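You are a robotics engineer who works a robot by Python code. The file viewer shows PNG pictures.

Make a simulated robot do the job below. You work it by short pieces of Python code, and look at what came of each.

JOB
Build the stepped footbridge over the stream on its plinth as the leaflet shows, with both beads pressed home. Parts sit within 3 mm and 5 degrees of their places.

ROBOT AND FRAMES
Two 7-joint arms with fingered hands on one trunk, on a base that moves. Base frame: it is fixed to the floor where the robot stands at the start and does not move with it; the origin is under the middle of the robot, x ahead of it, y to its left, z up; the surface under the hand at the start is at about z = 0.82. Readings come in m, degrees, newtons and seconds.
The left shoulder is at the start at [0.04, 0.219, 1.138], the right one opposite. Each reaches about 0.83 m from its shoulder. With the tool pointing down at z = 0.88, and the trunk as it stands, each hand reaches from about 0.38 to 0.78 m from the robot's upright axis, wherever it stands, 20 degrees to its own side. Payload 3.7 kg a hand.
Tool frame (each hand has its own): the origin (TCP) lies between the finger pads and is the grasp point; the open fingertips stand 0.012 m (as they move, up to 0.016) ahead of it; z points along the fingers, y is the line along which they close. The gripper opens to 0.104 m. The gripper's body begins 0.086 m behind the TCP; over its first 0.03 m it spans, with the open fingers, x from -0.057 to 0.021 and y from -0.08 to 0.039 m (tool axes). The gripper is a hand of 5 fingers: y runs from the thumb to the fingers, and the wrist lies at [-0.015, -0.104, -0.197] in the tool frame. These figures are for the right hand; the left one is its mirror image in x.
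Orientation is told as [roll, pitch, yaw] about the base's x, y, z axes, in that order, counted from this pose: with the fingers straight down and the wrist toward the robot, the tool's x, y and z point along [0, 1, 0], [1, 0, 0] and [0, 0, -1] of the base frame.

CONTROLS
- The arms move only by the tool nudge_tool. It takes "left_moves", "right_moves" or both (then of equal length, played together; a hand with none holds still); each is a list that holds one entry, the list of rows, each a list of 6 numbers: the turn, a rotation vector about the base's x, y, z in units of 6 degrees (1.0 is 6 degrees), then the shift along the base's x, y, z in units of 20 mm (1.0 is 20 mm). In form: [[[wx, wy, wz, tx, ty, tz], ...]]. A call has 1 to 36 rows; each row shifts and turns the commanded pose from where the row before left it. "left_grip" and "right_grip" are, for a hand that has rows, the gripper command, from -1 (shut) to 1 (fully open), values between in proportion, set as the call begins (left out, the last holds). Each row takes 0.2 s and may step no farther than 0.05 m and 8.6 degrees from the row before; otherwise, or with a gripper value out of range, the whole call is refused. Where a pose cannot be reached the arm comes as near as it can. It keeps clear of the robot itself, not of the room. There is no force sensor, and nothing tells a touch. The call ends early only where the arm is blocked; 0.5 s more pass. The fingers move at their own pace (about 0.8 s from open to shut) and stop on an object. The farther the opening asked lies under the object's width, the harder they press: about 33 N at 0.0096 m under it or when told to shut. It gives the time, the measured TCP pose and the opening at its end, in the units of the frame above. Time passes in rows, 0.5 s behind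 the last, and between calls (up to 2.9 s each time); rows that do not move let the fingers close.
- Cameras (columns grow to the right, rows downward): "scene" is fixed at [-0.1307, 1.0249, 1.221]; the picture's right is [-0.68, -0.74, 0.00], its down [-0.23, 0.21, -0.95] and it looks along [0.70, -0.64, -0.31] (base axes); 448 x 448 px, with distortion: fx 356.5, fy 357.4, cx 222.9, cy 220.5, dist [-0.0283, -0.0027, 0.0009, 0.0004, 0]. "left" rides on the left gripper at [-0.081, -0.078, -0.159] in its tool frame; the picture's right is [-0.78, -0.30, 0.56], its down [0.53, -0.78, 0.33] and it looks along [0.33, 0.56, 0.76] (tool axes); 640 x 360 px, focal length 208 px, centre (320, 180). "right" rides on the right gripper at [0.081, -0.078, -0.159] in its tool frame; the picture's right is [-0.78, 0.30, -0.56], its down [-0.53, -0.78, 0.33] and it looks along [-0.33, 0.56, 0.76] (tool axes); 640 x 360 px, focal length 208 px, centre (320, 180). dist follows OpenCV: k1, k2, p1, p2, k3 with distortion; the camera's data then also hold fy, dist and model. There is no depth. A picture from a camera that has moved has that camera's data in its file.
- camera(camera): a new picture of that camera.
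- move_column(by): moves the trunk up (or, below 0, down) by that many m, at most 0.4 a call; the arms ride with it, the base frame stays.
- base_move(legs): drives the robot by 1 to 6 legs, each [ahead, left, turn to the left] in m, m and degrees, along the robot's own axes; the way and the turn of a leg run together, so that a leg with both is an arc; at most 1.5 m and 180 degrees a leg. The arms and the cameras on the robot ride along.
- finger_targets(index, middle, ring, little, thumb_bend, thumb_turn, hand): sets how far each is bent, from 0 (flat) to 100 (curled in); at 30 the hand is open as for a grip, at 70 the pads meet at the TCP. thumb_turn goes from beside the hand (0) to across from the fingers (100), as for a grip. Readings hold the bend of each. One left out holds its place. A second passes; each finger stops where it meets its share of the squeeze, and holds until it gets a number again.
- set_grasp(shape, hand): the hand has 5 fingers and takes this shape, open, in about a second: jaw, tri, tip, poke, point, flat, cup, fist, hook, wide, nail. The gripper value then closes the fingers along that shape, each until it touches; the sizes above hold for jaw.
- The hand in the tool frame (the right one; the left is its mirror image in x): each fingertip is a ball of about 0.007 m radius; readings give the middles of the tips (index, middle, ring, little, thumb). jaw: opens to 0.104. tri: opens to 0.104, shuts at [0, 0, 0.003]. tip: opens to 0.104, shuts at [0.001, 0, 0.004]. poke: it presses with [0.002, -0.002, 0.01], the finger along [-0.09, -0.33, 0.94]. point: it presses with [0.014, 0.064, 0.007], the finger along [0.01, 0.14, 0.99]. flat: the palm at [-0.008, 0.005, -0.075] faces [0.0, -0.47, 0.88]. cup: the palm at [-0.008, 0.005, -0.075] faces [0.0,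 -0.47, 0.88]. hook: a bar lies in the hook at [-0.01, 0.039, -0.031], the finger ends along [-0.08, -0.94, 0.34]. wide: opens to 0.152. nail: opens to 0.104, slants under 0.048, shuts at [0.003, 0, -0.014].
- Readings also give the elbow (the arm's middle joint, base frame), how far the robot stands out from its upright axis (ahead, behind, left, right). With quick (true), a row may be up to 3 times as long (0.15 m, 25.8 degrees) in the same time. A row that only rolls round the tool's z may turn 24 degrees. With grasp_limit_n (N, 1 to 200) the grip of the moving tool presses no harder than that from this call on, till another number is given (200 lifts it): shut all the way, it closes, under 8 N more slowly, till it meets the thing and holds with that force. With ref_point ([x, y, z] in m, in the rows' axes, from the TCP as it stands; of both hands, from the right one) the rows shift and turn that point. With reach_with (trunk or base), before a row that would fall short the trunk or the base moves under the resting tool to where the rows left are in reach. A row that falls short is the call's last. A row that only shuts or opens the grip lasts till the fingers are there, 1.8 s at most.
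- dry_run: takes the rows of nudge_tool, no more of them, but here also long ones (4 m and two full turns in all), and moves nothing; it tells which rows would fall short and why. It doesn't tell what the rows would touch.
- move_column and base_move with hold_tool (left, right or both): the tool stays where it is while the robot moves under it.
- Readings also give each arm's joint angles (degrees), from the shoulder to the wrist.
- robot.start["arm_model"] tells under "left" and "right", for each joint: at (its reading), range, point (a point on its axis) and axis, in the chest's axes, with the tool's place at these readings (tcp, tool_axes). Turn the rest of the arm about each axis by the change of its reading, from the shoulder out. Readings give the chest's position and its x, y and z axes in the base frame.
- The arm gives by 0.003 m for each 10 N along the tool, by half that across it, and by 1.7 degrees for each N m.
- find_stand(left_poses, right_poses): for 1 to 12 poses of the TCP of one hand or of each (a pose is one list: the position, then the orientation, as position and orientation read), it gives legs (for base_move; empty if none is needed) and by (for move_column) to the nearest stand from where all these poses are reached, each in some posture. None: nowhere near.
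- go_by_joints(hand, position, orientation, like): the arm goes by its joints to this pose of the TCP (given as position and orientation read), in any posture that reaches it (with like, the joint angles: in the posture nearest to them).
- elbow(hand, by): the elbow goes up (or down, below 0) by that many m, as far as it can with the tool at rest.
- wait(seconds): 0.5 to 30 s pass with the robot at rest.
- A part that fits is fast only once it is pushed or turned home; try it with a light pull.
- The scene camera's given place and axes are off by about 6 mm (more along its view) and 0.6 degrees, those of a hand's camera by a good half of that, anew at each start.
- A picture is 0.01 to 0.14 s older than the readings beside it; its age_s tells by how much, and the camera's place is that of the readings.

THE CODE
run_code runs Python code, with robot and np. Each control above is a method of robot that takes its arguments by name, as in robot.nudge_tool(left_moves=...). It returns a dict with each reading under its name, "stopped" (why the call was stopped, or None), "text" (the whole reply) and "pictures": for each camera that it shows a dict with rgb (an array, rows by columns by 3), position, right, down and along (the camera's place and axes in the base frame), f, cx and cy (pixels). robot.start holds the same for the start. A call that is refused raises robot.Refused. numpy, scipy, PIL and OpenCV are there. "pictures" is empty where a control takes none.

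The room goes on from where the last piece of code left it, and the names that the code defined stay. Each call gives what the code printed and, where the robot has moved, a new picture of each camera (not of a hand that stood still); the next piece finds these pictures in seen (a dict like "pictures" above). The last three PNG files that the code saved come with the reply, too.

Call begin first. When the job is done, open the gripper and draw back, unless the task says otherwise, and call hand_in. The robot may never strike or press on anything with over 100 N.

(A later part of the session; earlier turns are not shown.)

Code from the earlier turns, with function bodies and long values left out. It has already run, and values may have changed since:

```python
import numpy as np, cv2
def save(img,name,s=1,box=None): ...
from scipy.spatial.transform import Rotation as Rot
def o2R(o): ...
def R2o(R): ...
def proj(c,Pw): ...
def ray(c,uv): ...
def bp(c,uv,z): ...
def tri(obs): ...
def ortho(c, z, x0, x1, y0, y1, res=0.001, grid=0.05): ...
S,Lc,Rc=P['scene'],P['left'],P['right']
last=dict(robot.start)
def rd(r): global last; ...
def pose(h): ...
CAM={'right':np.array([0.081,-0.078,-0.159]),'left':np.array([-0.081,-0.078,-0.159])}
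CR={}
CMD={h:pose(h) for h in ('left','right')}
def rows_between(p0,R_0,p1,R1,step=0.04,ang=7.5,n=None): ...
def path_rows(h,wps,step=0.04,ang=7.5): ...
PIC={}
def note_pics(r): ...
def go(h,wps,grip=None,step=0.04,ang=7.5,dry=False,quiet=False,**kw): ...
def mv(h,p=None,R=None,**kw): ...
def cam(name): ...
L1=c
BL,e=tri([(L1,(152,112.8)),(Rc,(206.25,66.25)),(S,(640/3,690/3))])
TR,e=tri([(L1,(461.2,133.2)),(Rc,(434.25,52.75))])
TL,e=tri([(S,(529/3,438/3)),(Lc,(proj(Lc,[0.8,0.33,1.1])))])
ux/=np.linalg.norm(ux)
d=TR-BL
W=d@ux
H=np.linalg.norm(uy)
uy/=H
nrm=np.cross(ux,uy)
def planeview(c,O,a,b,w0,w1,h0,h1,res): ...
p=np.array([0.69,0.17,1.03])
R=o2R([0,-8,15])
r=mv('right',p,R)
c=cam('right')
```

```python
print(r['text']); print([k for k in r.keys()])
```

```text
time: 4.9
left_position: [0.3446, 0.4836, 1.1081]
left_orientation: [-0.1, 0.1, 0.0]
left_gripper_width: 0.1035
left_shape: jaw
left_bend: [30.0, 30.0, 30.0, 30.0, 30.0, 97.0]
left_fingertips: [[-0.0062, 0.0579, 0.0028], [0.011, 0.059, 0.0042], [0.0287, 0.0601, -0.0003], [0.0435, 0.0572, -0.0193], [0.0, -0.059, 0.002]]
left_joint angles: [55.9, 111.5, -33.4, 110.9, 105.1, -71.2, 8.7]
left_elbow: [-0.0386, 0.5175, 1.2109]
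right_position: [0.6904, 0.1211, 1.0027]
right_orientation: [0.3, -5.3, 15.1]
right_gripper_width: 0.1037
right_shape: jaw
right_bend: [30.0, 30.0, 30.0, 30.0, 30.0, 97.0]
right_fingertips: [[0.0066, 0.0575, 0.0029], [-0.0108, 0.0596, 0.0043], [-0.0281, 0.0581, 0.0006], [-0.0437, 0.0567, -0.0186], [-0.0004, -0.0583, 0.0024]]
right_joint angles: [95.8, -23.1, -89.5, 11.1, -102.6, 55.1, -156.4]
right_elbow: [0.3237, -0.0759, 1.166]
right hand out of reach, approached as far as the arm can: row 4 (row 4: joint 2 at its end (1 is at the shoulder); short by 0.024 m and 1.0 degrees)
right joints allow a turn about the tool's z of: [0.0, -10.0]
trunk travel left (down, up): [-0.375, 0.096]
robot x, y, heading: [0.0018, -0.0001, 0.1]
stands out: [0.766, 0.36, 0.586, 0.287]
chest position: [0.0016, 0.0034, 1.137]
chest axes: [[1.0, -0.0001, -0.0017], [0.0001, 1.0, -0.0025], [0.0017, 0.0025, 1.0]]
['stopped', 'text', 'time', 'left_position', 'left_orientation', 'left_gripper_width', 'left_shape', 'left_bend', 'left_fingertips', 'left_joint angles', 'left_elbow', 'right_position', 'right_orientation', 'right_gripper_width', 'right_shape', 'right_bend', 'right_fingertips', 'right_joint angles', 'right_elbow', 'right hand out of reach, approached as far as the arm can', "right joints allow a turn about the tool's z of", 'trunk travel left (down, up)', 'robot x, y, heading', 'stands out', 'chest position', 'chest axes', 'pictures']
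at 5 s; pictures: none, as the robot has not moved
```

```python
import time,datetime,os
print(os.cpu_count())
STD=set(robot.start.keys())|{"right joints allow a turn about the tool's z of","left joints allow a turn about the tool's z of"}
VIEWS=[]
def rd(r):
    for k,v in r.items():
        if k in STD and k!='pictures': last[k]=v
    ex={k:v for k,v in r.items() if k not in STD}
    r['extra']=ex
    if ex: print('NOTE',ex)
    if r.get('stopped'): print('STOPPED',r['stopped'])
    return r
def go(h,wps,grip=None,step=0.04,ang=7.5,dry=False,quiet=False,**kw):
    rows,end=path_rows(h,wps,step,ang)
    if dry:
        r=robot.dry_run(**{h+'_moves':[rows[:36]]}); print(len(rows),r['text']); return r
    bad=False
    while rows:
        a={h+'_moves':[rows[:36]]}
        if grip is not None: a[h+'_grip']=float(grip)
        r=rd(robot.nudge_tool(**a,**kw)); note_pics(r); rows=rows[36:]
        if r['stopped'] or any('reach' in k or 'block' in k for k in r['extra']): bad=True; break
    CMD[h]=pose(h) if bad else end
    p,R=pose(h)
    if not quiet or bad: print(h,'t=%.1f'%r['time'],p,np.round(R2o(R),1),'err mm',np.round((p-end[0])*1000,1),'deg',np.round(Rot.from_matrix(R@end[1].T).as_rotvec(degrees=True),1),'w',r[h+'_gripper_width'])
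    r['bad']=bad
    return r
def cam(name,keep=True):
    r=robot.camera(camera=name); c=dict(r['pictures'][name]); c['name']=name
    if name!='scene':
        c['tcp']=pose(name); c['joints']=last[name+'_joint angles']
    PIC[name]=c
    if keep: c['id']=len(VIEWS); VIEWS.append(c)
    return c
CMD['right']=pose('right')
t0=time.time()
r=mv('right',[0.58,-0.02,0.95],[0,0,12])
print(time.time()-t0)
c=cam('right'); print(time.time()-t0, robot.camera(camera='right')['text'])
save(c['rgb'],'a.png',2.5)
```

```text
2
right t=6.7 [ 0.5781 -0.0203  0.9506] [-0.2  0.  12. ] err mm [-1.9 -0.3  0.6] deg [-0.2 -0.  -0. ] w 0.1037
1.6074788570404053
2.10683536529541 taken
at 7 s; pictures: scene, right, a.png
```

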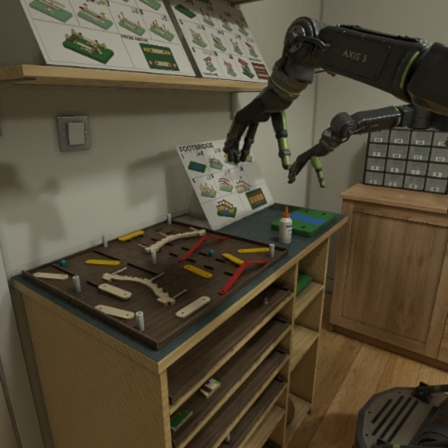

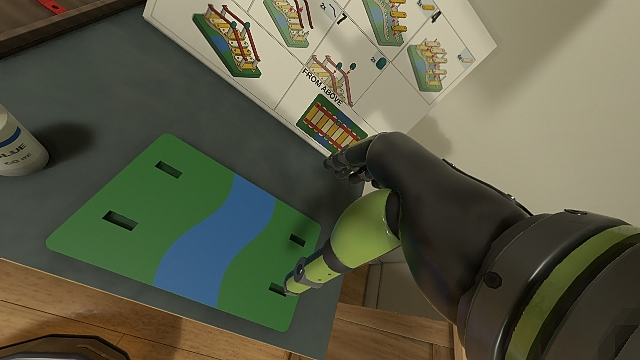

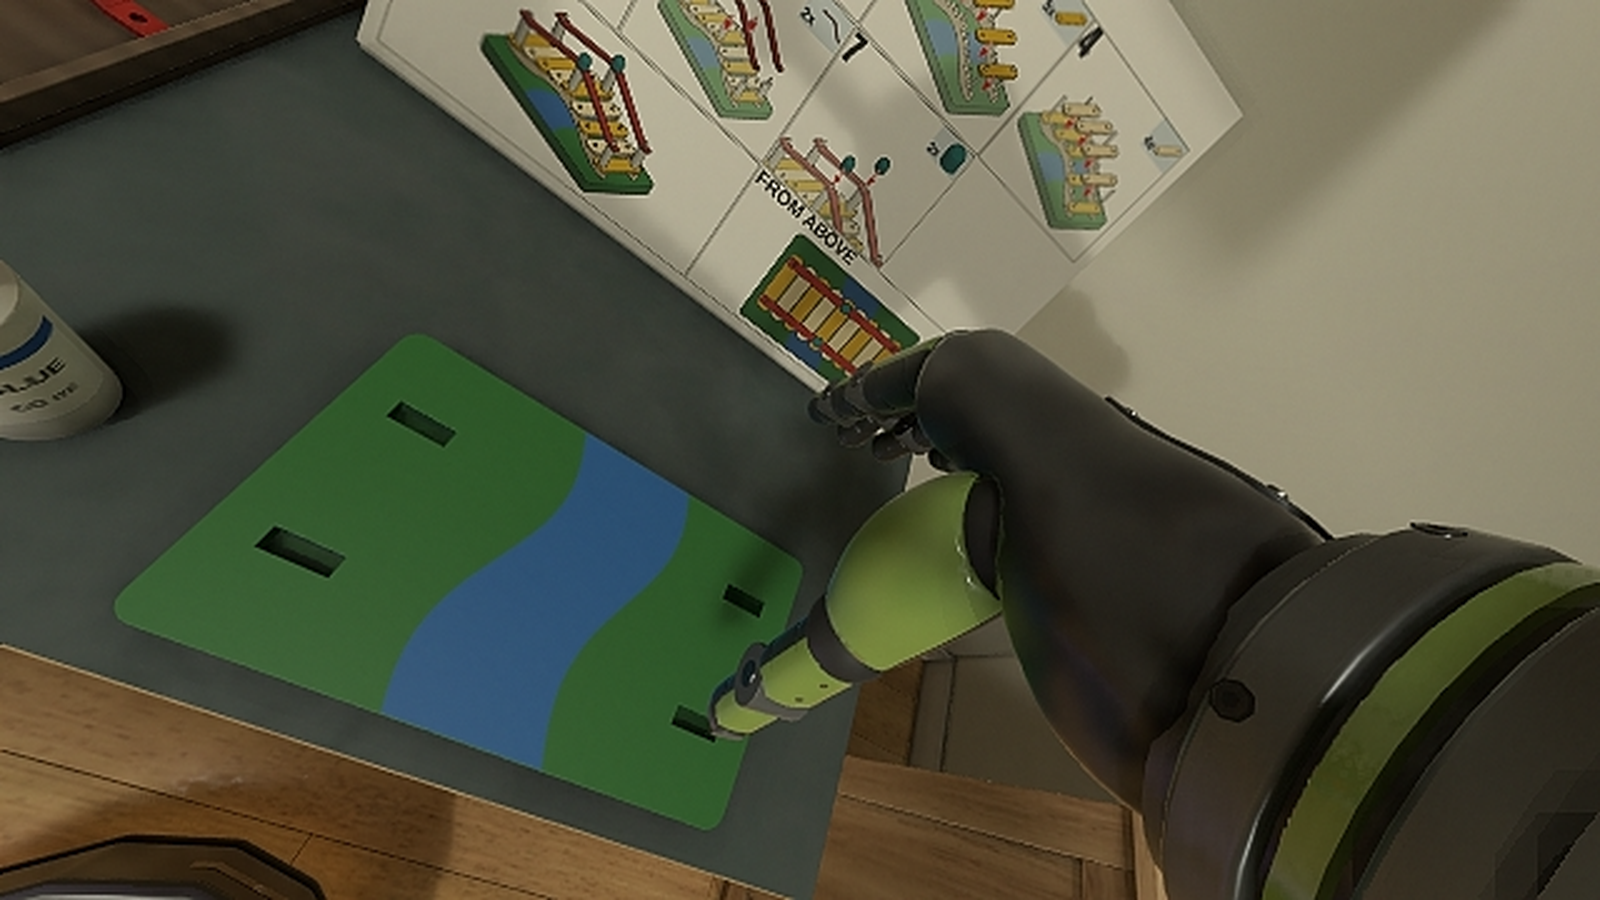

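```python
AM=robot.start['arm_model']
def fk(h,q,chest=None,full=False):
    m=AM[h]; R=np.eye(3); t=np.zeros(3); pts=[]; axs=[]
    for i in range(7):
        a=np.array(m['axis'][i]); a=a/np.linalg.norm(a); p=np.array(m['point'][i])
        pts.append(R@p+t); axs.append(R@a)
        Ri=cv2.Rodrigues(a*np.radians(q[i]-m['at'][i]))[0]
        t=R@(p-Ri@p)+t; R=R@Ri
    p=R@np.array(m['tcp'])+t; Rt=R@np.array(m['tool_axes']).T
    if chest is None: chest=(np.array(last['chest position']),np.array(last['chest axes']).T)
    cp,cR=chest
    if full: return cp+cR@p,cR@Rt,np.array(pts)@cR.T+cp,np.array(axs)@cR.T
    return cp+cR@p,cR@Rt
for h in ('left','right'):
    p,R=fk(h,last[h+'_joint angles']); print(p,np.round(R2o(R),1),pose(h)[0],last[h+'_orientation'])
def ik(h,p,R,q0=None,chest=None,it=60,margin=4):
    rg=np.array(AM[h]['range']); lo=rg[:,0]+margin; hi=rg[:,1]-margin
    q=np.clip(np.array(last[h+'_joint angles'] if q0 is None else q0,float),lo,hi)
    for k in range(it):
        pc,Rc_,pts,axs=fk(h,q,chest,True)
        e=np.r_[p-pc,0.25*cv2.Rodrigues(R@Rc_.T)[0].ravel()]
        if np.linalg.norm(e)<3e-4: break
        J=np.r_[np.cross(axs,pc-pts).T,0.25*axs.T]
        w=np.ones(7)
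        for _ in range(3):
            Jw=J*w; dq=w*(Jw.T@np.linalg.solve(Jw@Jw.T+1e-4*np.eye(6),e))
            hit=((q<=lo+1e-6)&(dq<0))|((q>=hi-1e-6)&(dq>0))
            if not hit.any(): break
            w[hit]=0
        dq=np.degrees(dq); s=max(1,np.abs(dq).max()/15); q=np.clip(q+dq/s,lo,hi)
    return q,np.linalg.norm(e)
calR=[]
for p,o in [([0.58,-0.08,0.97],[0,0,12]),([0.56,-0.08,0.97],[0,10,45]),([0.50,-0.08,0.97],[0,0,70]),([0.52,-0.06,0.98],[0,0,-15]),([0.50,-0.05,0.96],[0,-20,20]),([0.60,-0.02,0.97],[-15,15,10])]:
    r=mv('right',p,o); c=cam('right'); calR.append(c); print(last['right_joint angles'])
def sheet(ims,n=2):
    h=max(i.shape[0] for i in ims); w=max(i.shape[1] for i in ims)
    ims=[np.pad(i,((0,h-i.shape[0]),(0,w-i.shape[1]),(0,0))) for i in ims]
    while len(ims)%n: ims.append(np.zeros_like(ims[0]))
    return np.vstack([np.hstack(ims[i:i+n]) for i in range(0,len(ims),n)])
save(sheet([c['rgb'] for c in calR]),'a.png')
```

```text
[0.34377632 0.4807708  1.10761274] [ 0.1  0.  -0.1] [0.3442 0.4838 1.1082] [0.0, 0.1, 0.0]
[ 0.57834408 -0.02157115  0.95114666] [-0.   0.1 12. ] [ 0.5781 -0.0203  0.9506] [-0.2, 0.0, 12.0]
right t=7.6 [ 0.5782 -0.0783  0.9719] [-0.2  0.1 12. ] err mm [-1.8  1.7  1.9] deg [-0.2  0.1  0. ] w 0.1037
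[100.6, 30.4, -99.4, 92.5, -111.7, 63.1, -122.3]
right t=9.2 [ 0.5575 -0.0796  0.9706] [-0.1  9.8 45.1] err mm [-2.5  0.4  0.6] deg [ 0.1 -0.2  0.1] w 0.1037
[97.8, 29.9, -93.9, 82.4, -87.1, 63.8, -172.0]
NOTE {'right hand out of reach, approached as far as the arm can': 'row 1 (row 1: joint 7 at its end (1 is at the shoulder); short by 0.013 m and 6.0 degrees)'}
right t=9.9 [ 0.5563 -0.0809  0.9715] [-0.1  9.5 45.5] err mm [56.3 -0.9  1.5] deg [ -8.1   5.  -24.4] w 0.1037
[97.6, 30.4, -92.8, 82.8, -87.2, 64.6, -172.4]
right t=12.2 [ 0.5202 -0.0599  0.9783] [ -0.4   0.  -14.7] err mm [ 0.2  0.1 -1.7] deg [-0.4  0.1  0.3] w 0.1037
[104.5, 23.6, -100.0, 102.6, -115.0, 86.0, -84.5]
right t=13.9 [ 0.4992 -0.05    0.9599] [  0.  -19.9  20.2] err mm [-0.8  0.  -0.1] deg [-0.   0.1  0.2] w 0.1037
[99.7, 39.0, -106.1, 123.6, -148.1, 61.0, -93.8]
right t=15.7 [ 0.6002 -0.0204  0.9713] [-15.2  15.2  10.2] err mm [ 0.2 -0.4  1.3] deg [-0.2  0.2  0.3] w 0.1037
[103.3, 2.7, -104.9, 57.7, -95.8, 77.9, -140.9]
at 16 s; pictures: scene, right, a.png
```

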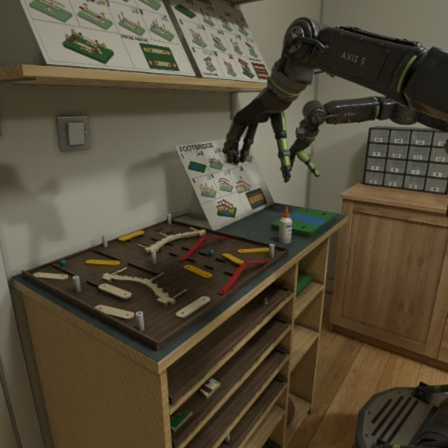

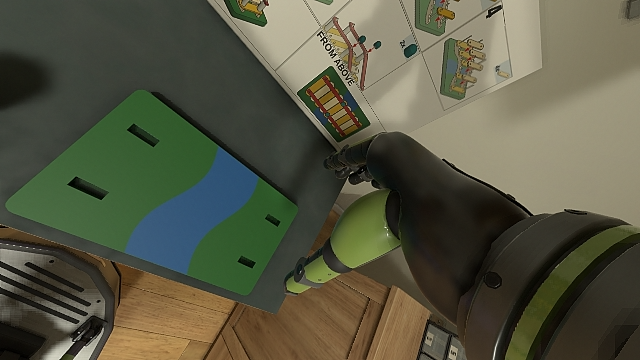

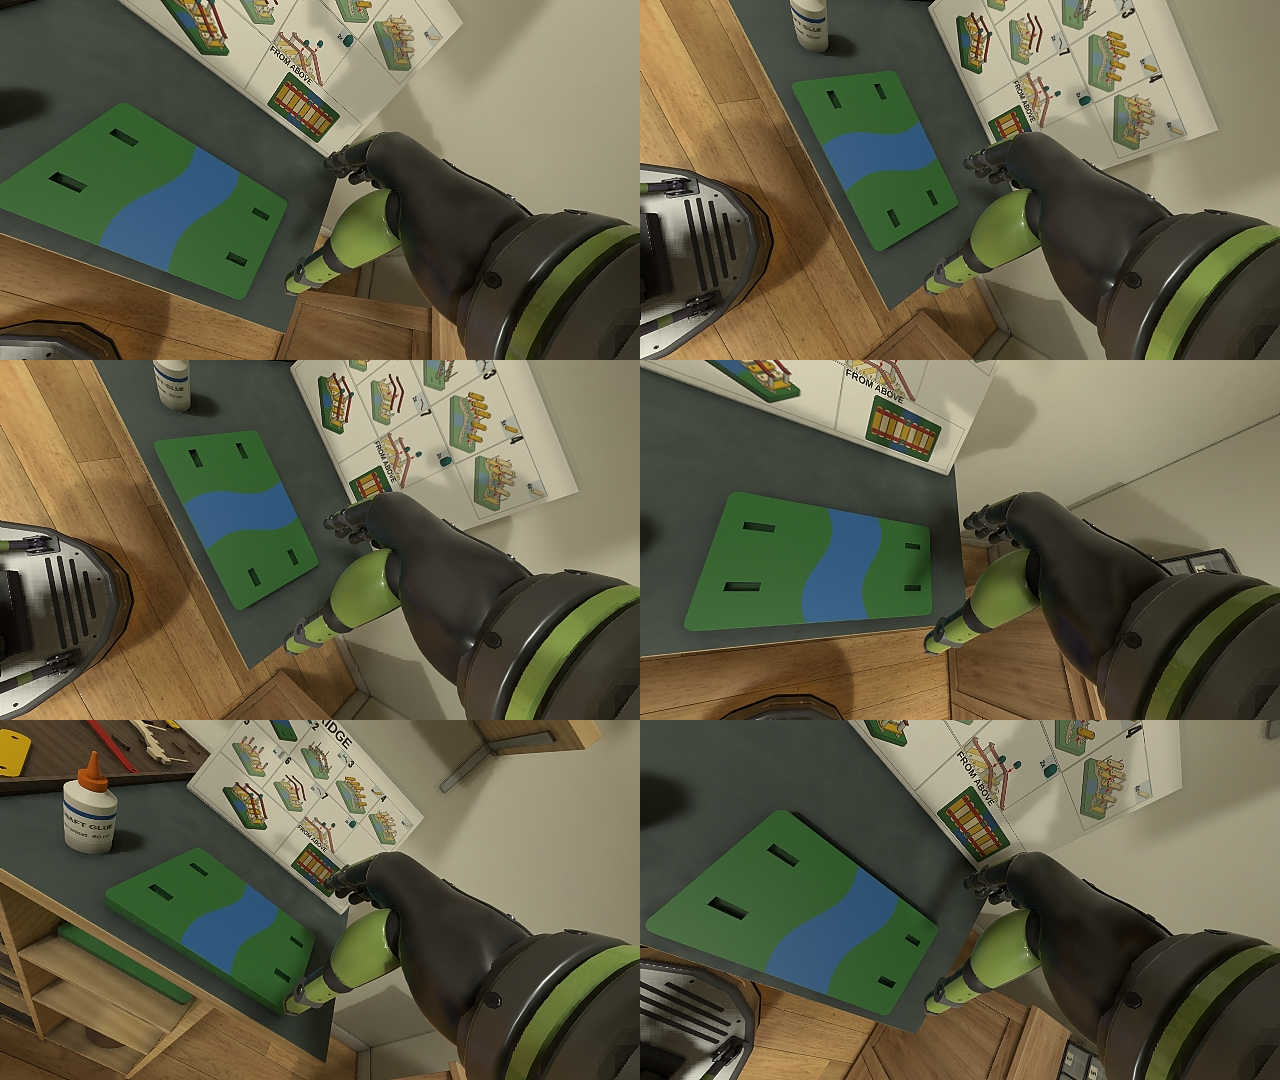

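```python
for uv in [(331,329),(447,364),(313,412),(165,447)]: print(uv,bp(S,uv,0.0))
for z in (0.7,0.8,0.9): print(z,bp(S,(341,194),z),bp(S,(447,211),z))
print(bp(calR[1],(283,309),0.0), bp(calR[1],(283,309),0.7))
r=mv('right',[0.42,-0.22,1.05],[0,0,0])
save(S['rgb'],'a.png',2)
```

```text
(331, 329) [ 7.38506279e-01 -6.14558446e-01  2.22044605e-16]
(447, 364) [ 0.17982298 -0.77887208  0.        ]
(313, 412) [ 0.47178005 -0.04061158  0.        ]
(165, 447) [0.75558989 0.50932217 0.        ]
0.7 [ 0.95101974 -0.95436656  0.7       ] [ 0.38139748 -1.03393419  0.7       ]
0.8 [ 0.74339599 -0.57446895  0.8       ] [ 0.28310622 -0.63876448  0.8       ]
0.9 [ 0.53577224 -0.19457133  0.9       ] [ 0.18481495 -0.24359477  0.9       ]
[ 0.74676895 -0.58796562  0.        ] [ 0.57258598 -0.26278504  0.7       ]
right t=18.4 [ 0.42   -0.2184  1.0488] [-0.2 -0.1  0.2] err mm [ 0.   1.6 -1.2] deg [-0.2 -0.1  0.2] w 0.1037
at 18 s; pictures: scene, right, a.png
```

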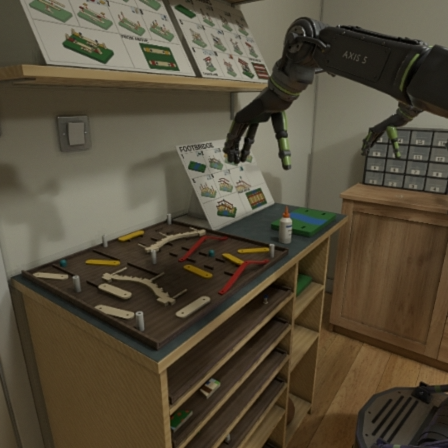

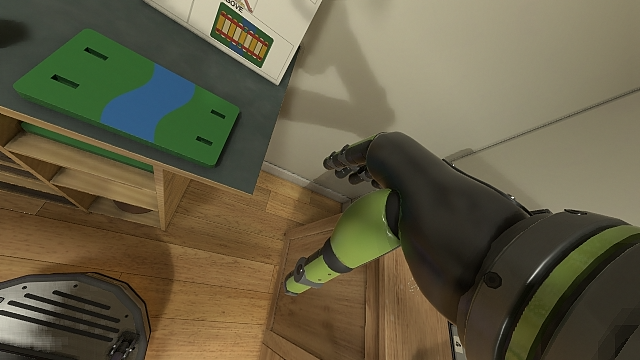

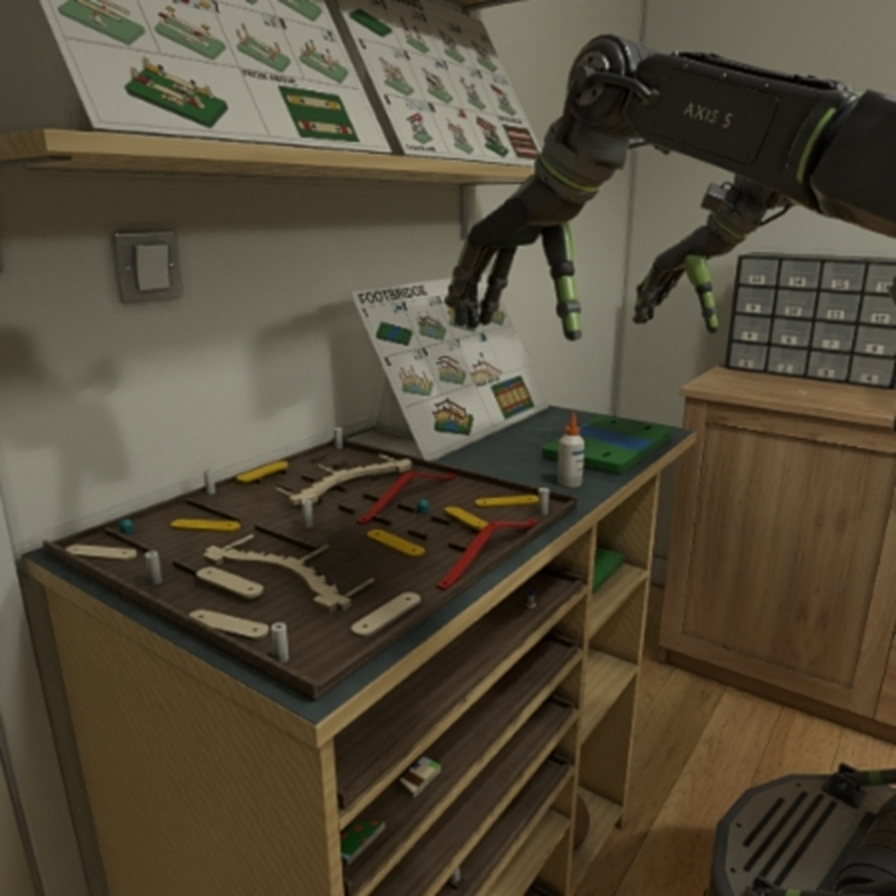

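```python
calR.append(cam('right'))
calL=[]
for p,o in [([0.50,0.14,1.02],[0,0,0]),([0.57,0.14,1.0],[0,0,12]),([0.58,0.12,1.0],[0,10,-30]),([0.50,0.12,1.0],[0,-20,-15]),([0.60,0.08,0.99],[15,15,0]),([0.54,0.12,1.0],[0,0,35])]:
    r=mv('left',p,o); c=cam('left'); calL.append(c); print(last['left_joint angles'])
save(sheet([c['rgb'] for c in calL]),'a.png')
```

```text
left t=21.3 [0.5    0.1386 1.0196] [-0.   0.1  0.1] err mm [ 0.  -1.4 -0.4] deg [-0.   0.1  0.1] w 0.1038
[72.5, 35.4, -52.1, 113.7, 50.6, -104.6, 58.2]
left t=22.2 [0.5679 0.1377 0.999 ] [ 0.1  0.2 11.9] err mm [-2.1 -2.3 -1. ] deg [ 0.1  0.2 -0.1] w 0.1038
[74.5, 28.6, -57.2, 97.4, 42.3, -101.7, 61.7]
left t=23.8 [0.5792 0.1197 0.9999] [  0.   10.1 -30.2] err mm [-0.8 -0.3 -0.1] deg [ 0.1  0.1 -0.2] w 0.1038
[77.4, 25.8, -53.8, 79.7, 64.5, -91.0, 13.8]
left t=25.3 [0.5002 0.1176 1.0004] [  0.4 -20.1 -14.9] err mm [ 0.2 -2.4  0.4] deg [ 0.3 -0.2  0.2] w 0.1038
[59.6, 43.4, -51.5, 127.8, 34.2, -82.1, 52.0]
left t=27.2 [0.6004 0.0793 0.9893] [15.2 15.2  0.2] err mm [ 0.4 -0.7 -0.7] deg [0.2 0.2 0.1] w 0.1038
[85.5, 8.2, -66.1, 62.2, 48.8, -101.9, 37.1]
left t=29.0 [0.5391 0.1186 0.9988] [-0.1 -0.2 35. ] err mm [-0.9 -1.4 -1.2] deg [ 0.  -0.2 -0. ] w 0.1038
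[88.6, 25.6, -77.8, 97.6, 52.4, -109.3, 96.4]
at 29 s; pictures: scene, left, a.png
```

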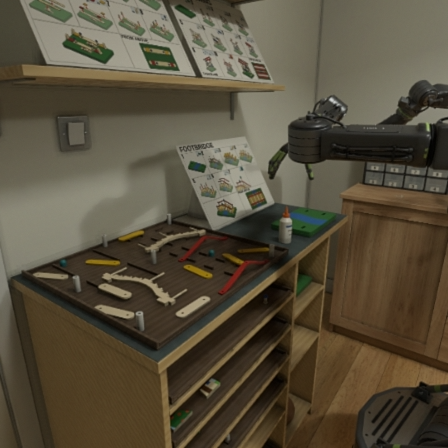

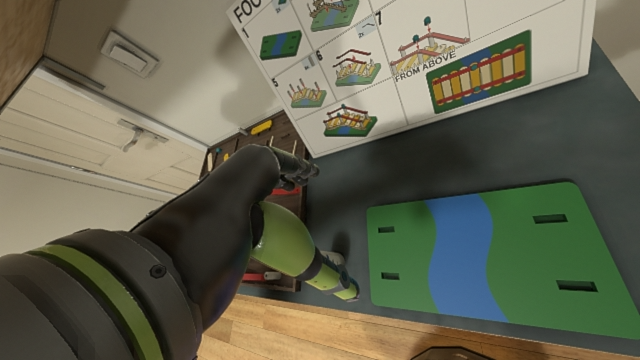

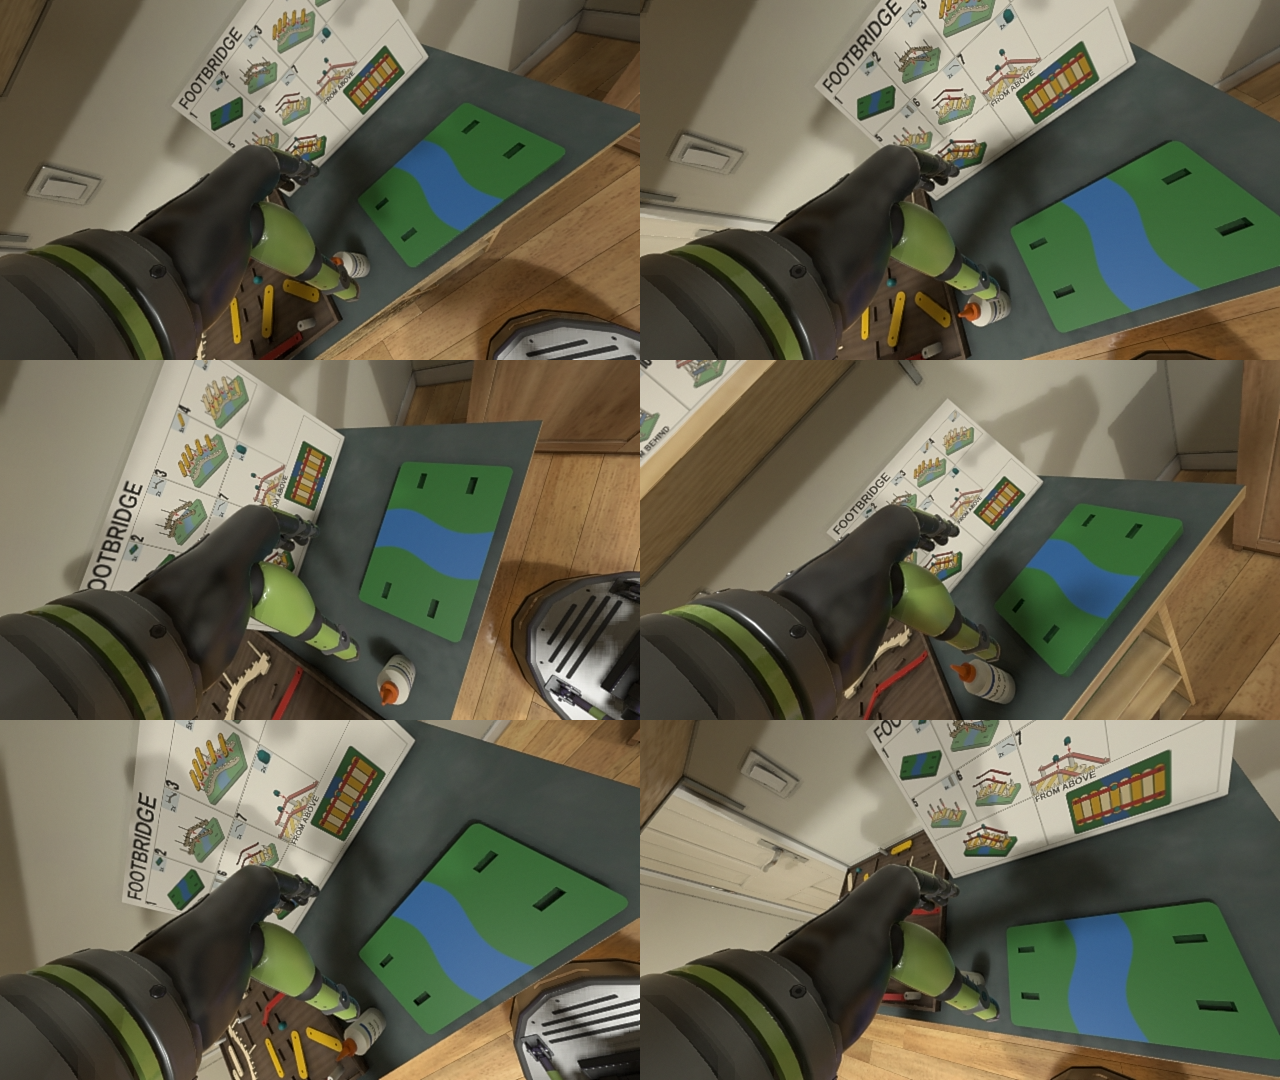

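```python
np.set_printoptions(suppress=True,precision=4,linewidth=160)
def cR(c): return np.stack([c['right'],c['down'],c['along']],1)
for c in calR+calL:
    p,R=c['tcp']
    print(c['name'],1000*R.T@(c['position']-p), Rot.from_matrix(R.T@cR(c)@CR[c['name']].T).as_rotvec(degrees=True),c['age_s'])
for i in range(4):
    r=rd(robot.wait(seconds=0.5)); c=cam('left',keep=False); print(r['time'],r['left_position'],r['left_orientation'],c['position'],c['along'],r['chest position'])
```

```text
right [  81.1483  -78.296  -159.9478] [ 0.0162 -0.0291 -0.1114] 0.132
right [  81.7669  -79.6958 -158.6915] [ 0.1118 -0.1445  0.026 ] 0.131
right [  81.4955  -79.4985 -159.9126] [ 0.0324 -0.1181  0.0349] 0.112
right [  81.1984  -78.3519 -159.7708] [-0.1914 -0.058   0.0869] 0.138
right [  81.4325  -77.7432 -158.9536] [-0.0121 -0.0579  0.0643] 0.133
right [  81.8162  -78.1079 -158.9484] [ 0.1519 -0.0557  0.1371] 0.111
right [  81.9154  -79.032  -161.1251] [ 0.1534 -0.1177  0.0235] 0.119
left [ -80.8632  -78.7185 -158.7629] [-0.147  -0.0346  0.1367] 0.128
left [ -81.4776  -77.6715 -159.2723] [-0.2331 -0.028   0.1924] 0.109
left [ -80.4935  -76.6151 -159.5366] [-0.018  -0.0759  0.1713] 0.121
left [ -79.4623  -78.5708 -160.0758] [-0.0578 -0.0206  0.1055] 0.133
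left [ -80.6485  -76.4128 -160.7192] [-0.0991  0.0327  0.0599] 0.11
left [ -82.0284  -77.4344 -160.3284] [0.0374 0.1985 0.0704] 0.138
29.5 [0.5388, 0.1185, 0.9986] [0.1, 0.0, 34.9] [0.522  0.0068 1.1588] [ 0.2633  0.5941 -0.7601] [0.0019, -0.0006, 1.1419]
30.0 [0.5389, 0.1184, 0.9985] [0.2, 0.1, 34.8] [0.522  0.0067 1.1587] [ 0.2634  0.5941 -0.7601] [0.0019, -0.0007, 1.1419]
30.5 [0.5389, 0.1183, 0.9985] [0.2, 0.1, 34.8] [0.522  0.0066 1.1587] [ 0.2634  0.5941 -0.7601] [0.0019, -0.0007, 1.1419]
31.1 [0.5389, 0.1184, 0.9985] [0.2, 0.1, 34.8] [0.522  0.0067 1.1587] [ 0.2634  0.5941 -0.7601] [0.0019, -0.0007, 1.1419]
at 31 s; pictures: scene
```

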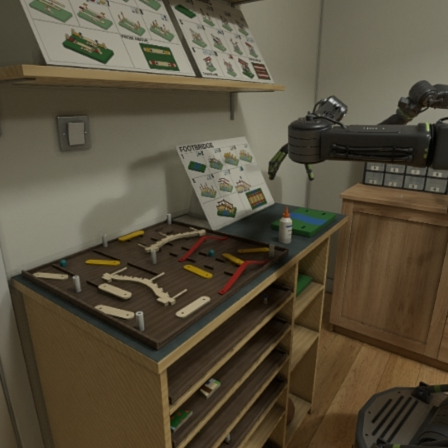

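```python
from scipy.optimize import least_squares
from scipy.ndimage import map_coordinates, gaussian_filter
def rv2R(v): return cv2.Rodrigues(np.asarray(v,float).reshape(3,1))[0]
def Rz(a):
    a=np.radians(a); return np.array([[np.cos(a),-np.sin(a),0],[np.sin(a),np.cos(a),0],[0,0,1]])
def adj(c,m):
    # m: 3 shift (mm, camera axes), 3 rot (deg, camera axes)
    R=cR(c); U,_,Vt=np.linalg.svd(R); R=U@Vt
    R2=R@rv2R(np.radians(m[3:6])); d=dict(c)
    d['position']=c['position']+R@np.asarray(m[:3])*1e-3
    d['right'],d['down'],d['along']=R2.T
    return d
def samp(img,uv):
    uv=np.asarray(uv,np.float32); sh=uv.shape[:-1]
    out=np.stack([map_coordinates(img[...,k],[uv[...,1].ravel(),uv[...,0].ravel()],order=1,mode='nearest') for k in range(img.shape[2])],-1)
    return out.reshape(sh+(img.shape[2],))
def edge_search(img,uv,nn,rad,w=None,minstr=4):
    # img float HxWxC ; returns offset along nn of strongest gradient. w: signed channel weights (gradient along +nn)
    s=np.arange(-rad-0.75,rad+0.76,0.25)
    v=samp(img,uv[:,None,:]+s[None,:,None]*nn[:,None,:])
    g=(v[:,4:]-v[:,:-4]); s2=s[2:-2]
    g=np.linalg.norm(g,axis=-1) if w is None else g@np.asarray(w,float)
    from scipy.ndimage import gaussian_filter1d
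    g=gaussian_filter1d(g,1.2,axis=1,mode='nearest')
    k=g.argmax(1); ok=(k>0)&(k<g.shape[1]-1); k=np.clip(k,1,g.shape[1]-2); i=np.arange(len(k))
    a,b,c_=g[i,k-1],g[i,k],g[i,k+1]
    off=s2[k]+0.25*0.5*(a-c_)/np.minimum(a-2*b+c_,-1e-9)
    return off,ok&(b>minstr),b
HMASK={}
m=np.zeros((360,640),np.uint8)
cv2.fillPoly(m,[np.array([(318,160),(345,140),(380,127),(405,128),(450,152),(530,205),(600,207),(640,218),(640,360),(455,360),(450,325),(415,290),(395,255),(345,280),(300,300),(280,295),(282,275),(325,235),(335,215),(355,195),(330,180)])],1)
HMASK['right']=m; HMASK['left']=m[:,::-1].copy()
def inimg(c,uv,mask=None):
    ok=(uv[:,0]>3)&(uv[:,0]<c['rgb'].shape[1]-4)&(uv[:,1]>3)&(uv[:,1]<c['rgb'].shape[0]-4)
    if mask is not None:
        u=np.clip(uv[:,0].astype(int),0,639); v=np.clip(uv[:,1].astype(int),0,359); ok&=mask[v,u]==0
    return ok
# plinth frame: X along the short side (away from robot), Y along the long side
def plinth_edges(g):
    Lx,Ly,sx,sy,ax,ay=g; pts=[];nr=[];kind=[]
    def rect(cx,cy,hx,hy,n1,n2,f,k,sg):
        for t in np.linspace(-f,f,n2):
            for s in (-1,1): pts.append((cx+s*hx,cy+t*hy,0)); nr.append((s*sg,0,0)); kind.append(k)
        for t in np.linspace(-f,f,n1):
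            for s in (-1,1): pts.append((cx+t*hx,cy+s*hy,0)); nr.append((0,s*sg,0)); kind.append(k)
    rect(0,0,Lx/2,Ly/2,14,22,0.82,0,1)
    for a in (-1,1):
        for b in (-1,1): rect(a*sx,b*sy,ax/2,ay/2,2,6,0.55,1,-1)
    return np.array(pts),np.array(nr,float),np.array(kind)
def normals2d(c,Pw,Tw):
    uv=proj(c,Pw); t=proj(c,Pw+1e-4*Tw)-uv; t/=np.linalg.norm(t,axis=1)[:,None]
    return uv,np.stack([t[:,1],-t[:,0]],1)
c=calR[3]
im=ortho(c,0.851,0.44,0.66,-0.13,0.18,0.0003,0.02); save(im,'a.png')
```

```text
at 31 s; pictures: a.png
```

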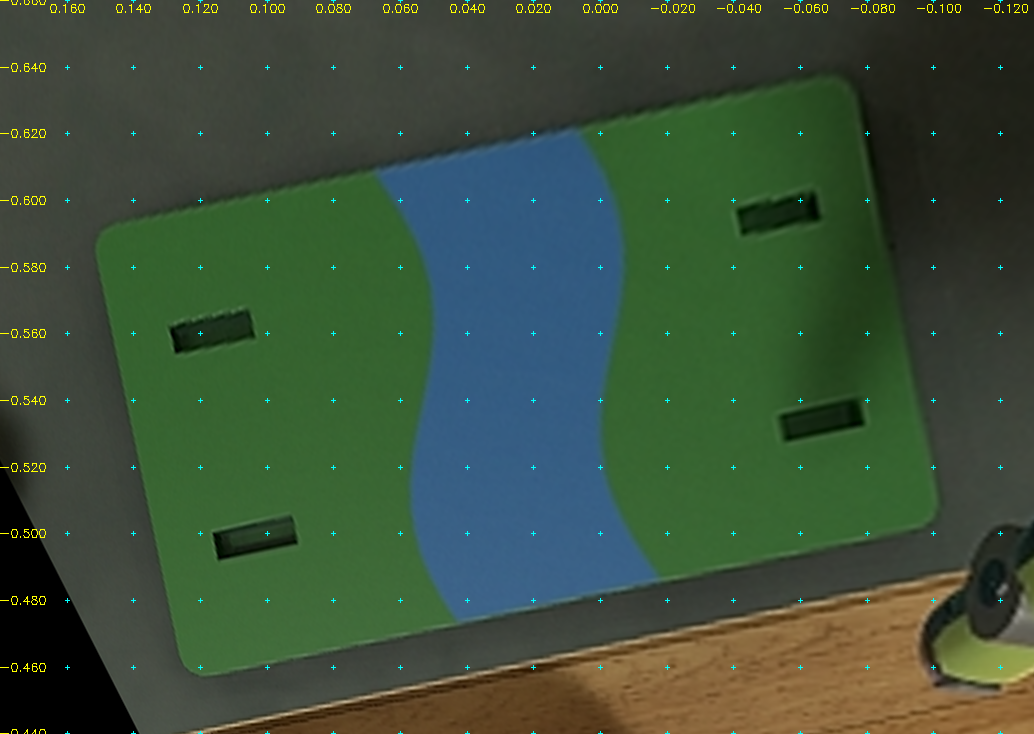

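```python
views=calR+calL
def unpack(x):
    return x[:4],x[4:10],{'right':x[10:16],'left':x[16:22]},x[22:].reshape(-1,6)
x=np.r_[547.4,25,851,11.75, 137,233,31.7,86.8,8.5,24, np.zeros(12),np.zeros(6*len(views))]
def plw(pl,g):
    pts,nr,kind=plinth_edges(np.array(g)*1e-3); R=Rz(pl[3])
    return pts@R.T+pl[:3]*1e-3, nr@R.T, kind
def measure_pl(c,pl,g,rad,mask=True):
    Pw,Nw,kind=plw(pl,g); Tw=np.cross(Nw,[0,0,1]); uv,nn=normals2d(c,Pw,Tw)
    sg=np.sign(((proj(c,Pw+1e-3*Nw)-uv)*nn).sum(1)); nn=nn*sg[:,None]
    img=c['rgb'].astype(float)
    off,ok,b=edge_search(img,uv,nn,rad,w=[-0.1,-1,0],minstr=3)
    ok&=inimg(c,uv,HMASK.get(c['name']) if mask else None)
    # outer edge: only where the side is hidden (silhouette), use greenness; skip the stream
    off2,ok2,b2=edge_search(img,uv,nn,rad,w=[-0.3,-0.6,-0.1],minstr=3)
    side=((c['position']-Pw)*Nw).sum(1)
    o=(kind==0); off[o]=off2[o]; ok[o]=(ok2&inimg(c,uv,HMASK.get(c['name']) if mask else None))[o]
    return np.where(ok)[0],(uv+off[:,None]*nn)[ok],nn[ok],kind[ok]
for rad,sp,sr in [(4,0.5,0.1),(2.5,0.5,0.1),(1.5,0.5,0.1)]:
    pl,g,mt,pv=unpack(x)
    M=[measure_pl(adj(adj(c,mt[c['name']]),pv[i]),pl,g,rad) for i,c in enumerate(views)]
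    def res(x):
        pl,g,mt,pv=unpack(x); Pw,_,_=plw(pl,g); out=[]
        for i,c in enumerate(views):
            idx,uv,nn,kind=M[i]
            e=((proj(adj(adj(c,mt[c['name']]),pv[i]),Pw[idx])-uv)*nn).sum(1)/0.5
            out.append(np.sign(e)*np.sqrt(np.log1p((e/0.7)**2))*0.7)
        out.append((pv[:,:3]/sp).ravel()); out.append((pv[:,3:]/sr).ravel())
        out.append(x[10:22]/np.tile([3,3,3,.4,.4,.4],2))
        return np.concatenate(out)
    s=least_squares(res,x,method='trf',max_nfev=25); x=s.x
    pl,g,mt,pv=unpack(x); print(pl,g,mt,np.median(np.abs(s.fun))*0.5)
print(pv)
C=np.linalg.inv(s.jac.T@s.jac); print(np.sqrt(np.diag(C))[:22])
```

```text
[545.5523  22.0301 842.6213  11.5902] [141.1394 237.1542  32.2211  88.3992   8.6815  24.853 ] {'right': array([ 0.9845,  3.8213,  2.1349, -0.209 ,  0.1551, -0.078 ]), 'left': array([-1.125 , -1.7452, -3.456 ,  0.369 , -0.0887,  0.2878])} 0.11245855298762303
[545.274   21.5511 842.0453  11.5888] [141.2101 237.3403  32.2109  88.5023   8.6208  24.8292] {'right': array([ 0.9686,  4.502 ,  2.4034, -0.2068,  0.1452, -0.0809]), 'left': array([-0.8077, -2.2129, -3.0635,  0.378 , -0.1105,  0.2405])} 0.1002046371929895
[545.3096  21.5094 842.0672  11.6062] [141.2413 237.3525  32.2131  88.5162   8.6252  24.8324] {'right': array([ 1.0179,  4.5482,  2.3782, -0.1937,  0.1488, -0.0909]), 'left': array([-0.9724, -2.3464, -3.0165,  0.3579, -0.0871,  0.2313])} 0.10017045303543234
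[[ 0.3529  0.57    0.5451 -0.1317  0.1468  0.0469]
 [ 0.5538 -0.2975 -0.7175  0.1474  0.0467  0.0142]
 [-0.5537 -0.0152  0.8694 -0.0264 -0.0823 -0.097 ]
 [-0.6116 -0.2108 -0.097  -0.0223 -0.1173  0.1046]
 [-0.016   0.2007 -0.144  -0.0484  0.0023 -0.0224]
 [ 0.0367 -0.212  -0.4596  0.0804 -0.0469 -0.0759]
 [ 0.2658  0.0909  0.0703 -0.011   0.06    0.0239]
 [-0.0793 -0.037   0.4785  0.0238 -0.0516  0.0489]
 [ 0.1565  0.5232 -0.1702 -0.1345  0.0282  0.0629]
 [-0.0627 -0.2447  0.1139 -0.0486 -0.0775 -0.2278]
 [ 0.1786 -0.2777  0.0968  0.0883  0.0251 -0.0308]
 [ 0.2783  0.4982  0.0243 -0.0347  0.0562  0.1368]
 [-0.4989 -0.5276 -0.6266  0.128   0.014   0.0244]]
[0.5134 0.5306 0.8645 0.1474 0.3899 0.6425 0.0929 0.2419 0.0604 0.1139 0.8279 0.7329 0.9625 0.1087 0.0895 0.1246 0.927  0.8247 0.99   0.1228 0.109  0.1311]
at 31 s; pictures: none, as the robot has not moved
```

```python
MT={k:v.copy() for k,v in mt.items()}; MT['scene']=np.zeros(6); PL=pl.copy(); PG=g.copy()
def cc(c): return adj(c,MT[c['name']])
TY=11.6; RT=Rz(TY)
def T2B(p): return RT@np.asarray(p,float)
def B2T(p): return np.asarray(p,float)@RT
def tR(o): return RT@o2R(o)
def mvT(h,p,o=None,**kw): return mv(h,T2B(p) if p is not None else None,tR(o) if o is not None else None,**kw)
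def orthoT(c,z,x0,x1,y0,y1,res=0.0005,grid=0.05,raw=False):
    d=dict(c if raw else cc(c))
    for k in ('position','right','down','along'): d[k]=B2T(d[k])
    return ortho(d,z,x0,x1,y0,y1,res,grid)
surv=[]
for p,o in [([0.60,0.20,1.02],[0,0,0]),([0.60,0.36,0.97],[0,5,0]),([0.62,0.52,0.97],[0,5,0]),([0.58,0.62,0.97],[0,5,10]),([0.72,0.42,0.97],[0,0,0]),([0.70,0.55,0.97],[0,-5,0])]:
    r=mvT('left',p,o); c=cam('left'); surv.append(c); print(last['left_joint angles'])
save(sheet([c['rgb'] for c in surv]),'a.png')
```

```text
left t=33.2 [0.5504 0.3147 1.0207] [ 0.2  0.2 11.6] err mm [ 2.9 -1.9  0.7] deg [ 0.2  0.2 -0. ] w 0.1038
[88.8, 59.2, -73.5, 100.9, 63.1, -82.3, 51.5]
left t=34.9 [0.5147 0.4724 0.9684] [ 0.1  5.  11.4] err mm [-0.7 -0.9 -1.6] deg [ 0.1  0.  -0.2] w 0.1038
[78.7, 75.2, -70.6, 90.2, 72.7, -69.7, 27.3]
left t=36.3 [0.4995 0.6336 0.9688] [-0.   5.1 11.3] err mm [-3.3 -0.4 -1.2] deg [-0.   0.1 -0.3] w 0.1038
[79.2, 74.4, -65.3, 57.4, 83.7, -68.5, -7.5]
left t=38.2 [0.4416 0.7218 0.9711] [-0.1  4.8 21.8] err mm [-1.9 -2.2  1.1] deg [-0.  -0.2  0.2] w 0.1038
[78.7, 78.1, -62.7, 46.5, 83.6, -68.4, -12.3]
left t=40.2 [0.6202 0.556  0.973 ] [-0.1  0.  11.8] err mm [-0.6 -0.2  3. ] deg [-0.1 -0.   0.2] w 0.1038
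[86.1, 56.0, -71.3, 46.1, 77.3, -62.6, 0.5]
left t=41.5 [0.5752 0.6775 0.971 ] [-0.3 -5.  11.6] err mm [ 0.1 -2.   1. ] deg [-0.3 -0.1 -0. ] w 0.1038
[87.7, 55.2, -61.9, 18.0, 85.6, -59.7, -31.8]
at 41 s; pictures: scene, left, a.png
```

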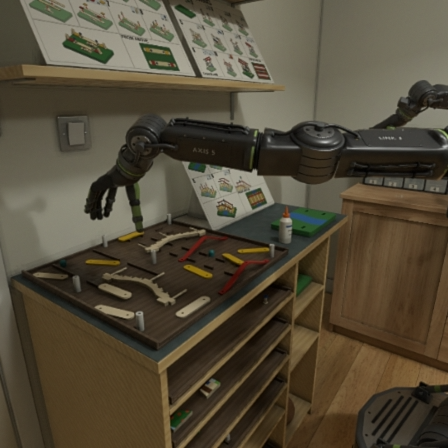

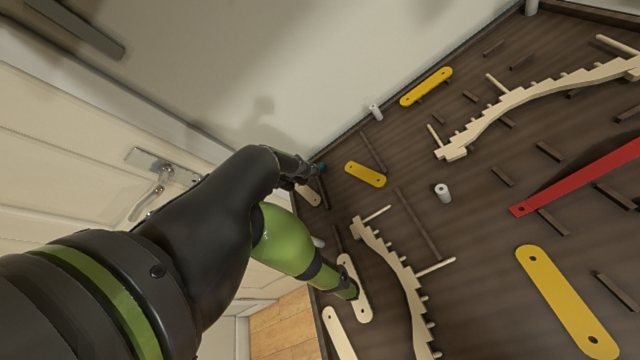

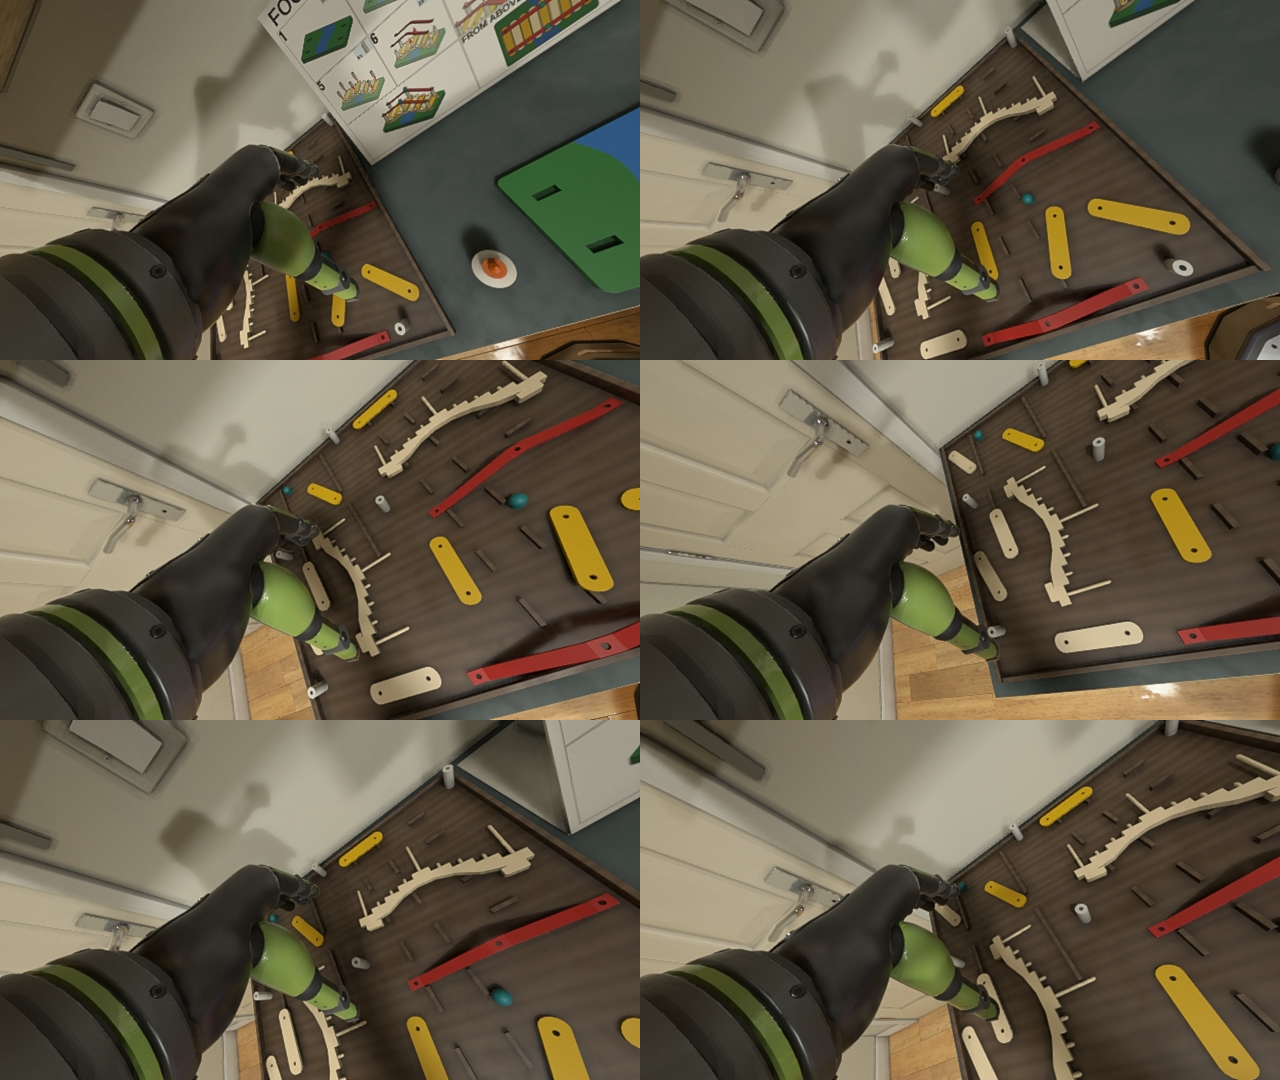

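```python
save(orthoT(surv[5],0.832,0.44,1.0,0.14,0.72,0.0005),'a.png')
save(orthoT(surv[2],0.832,0.44,1.0,0.14,0.72,0.0005),'b.png')
save(surv[5]['rgb'],'c.png',3.5,(300,0,640,360))
```

```text
at 41 s; pictures: a.png, b.png, c.png
```

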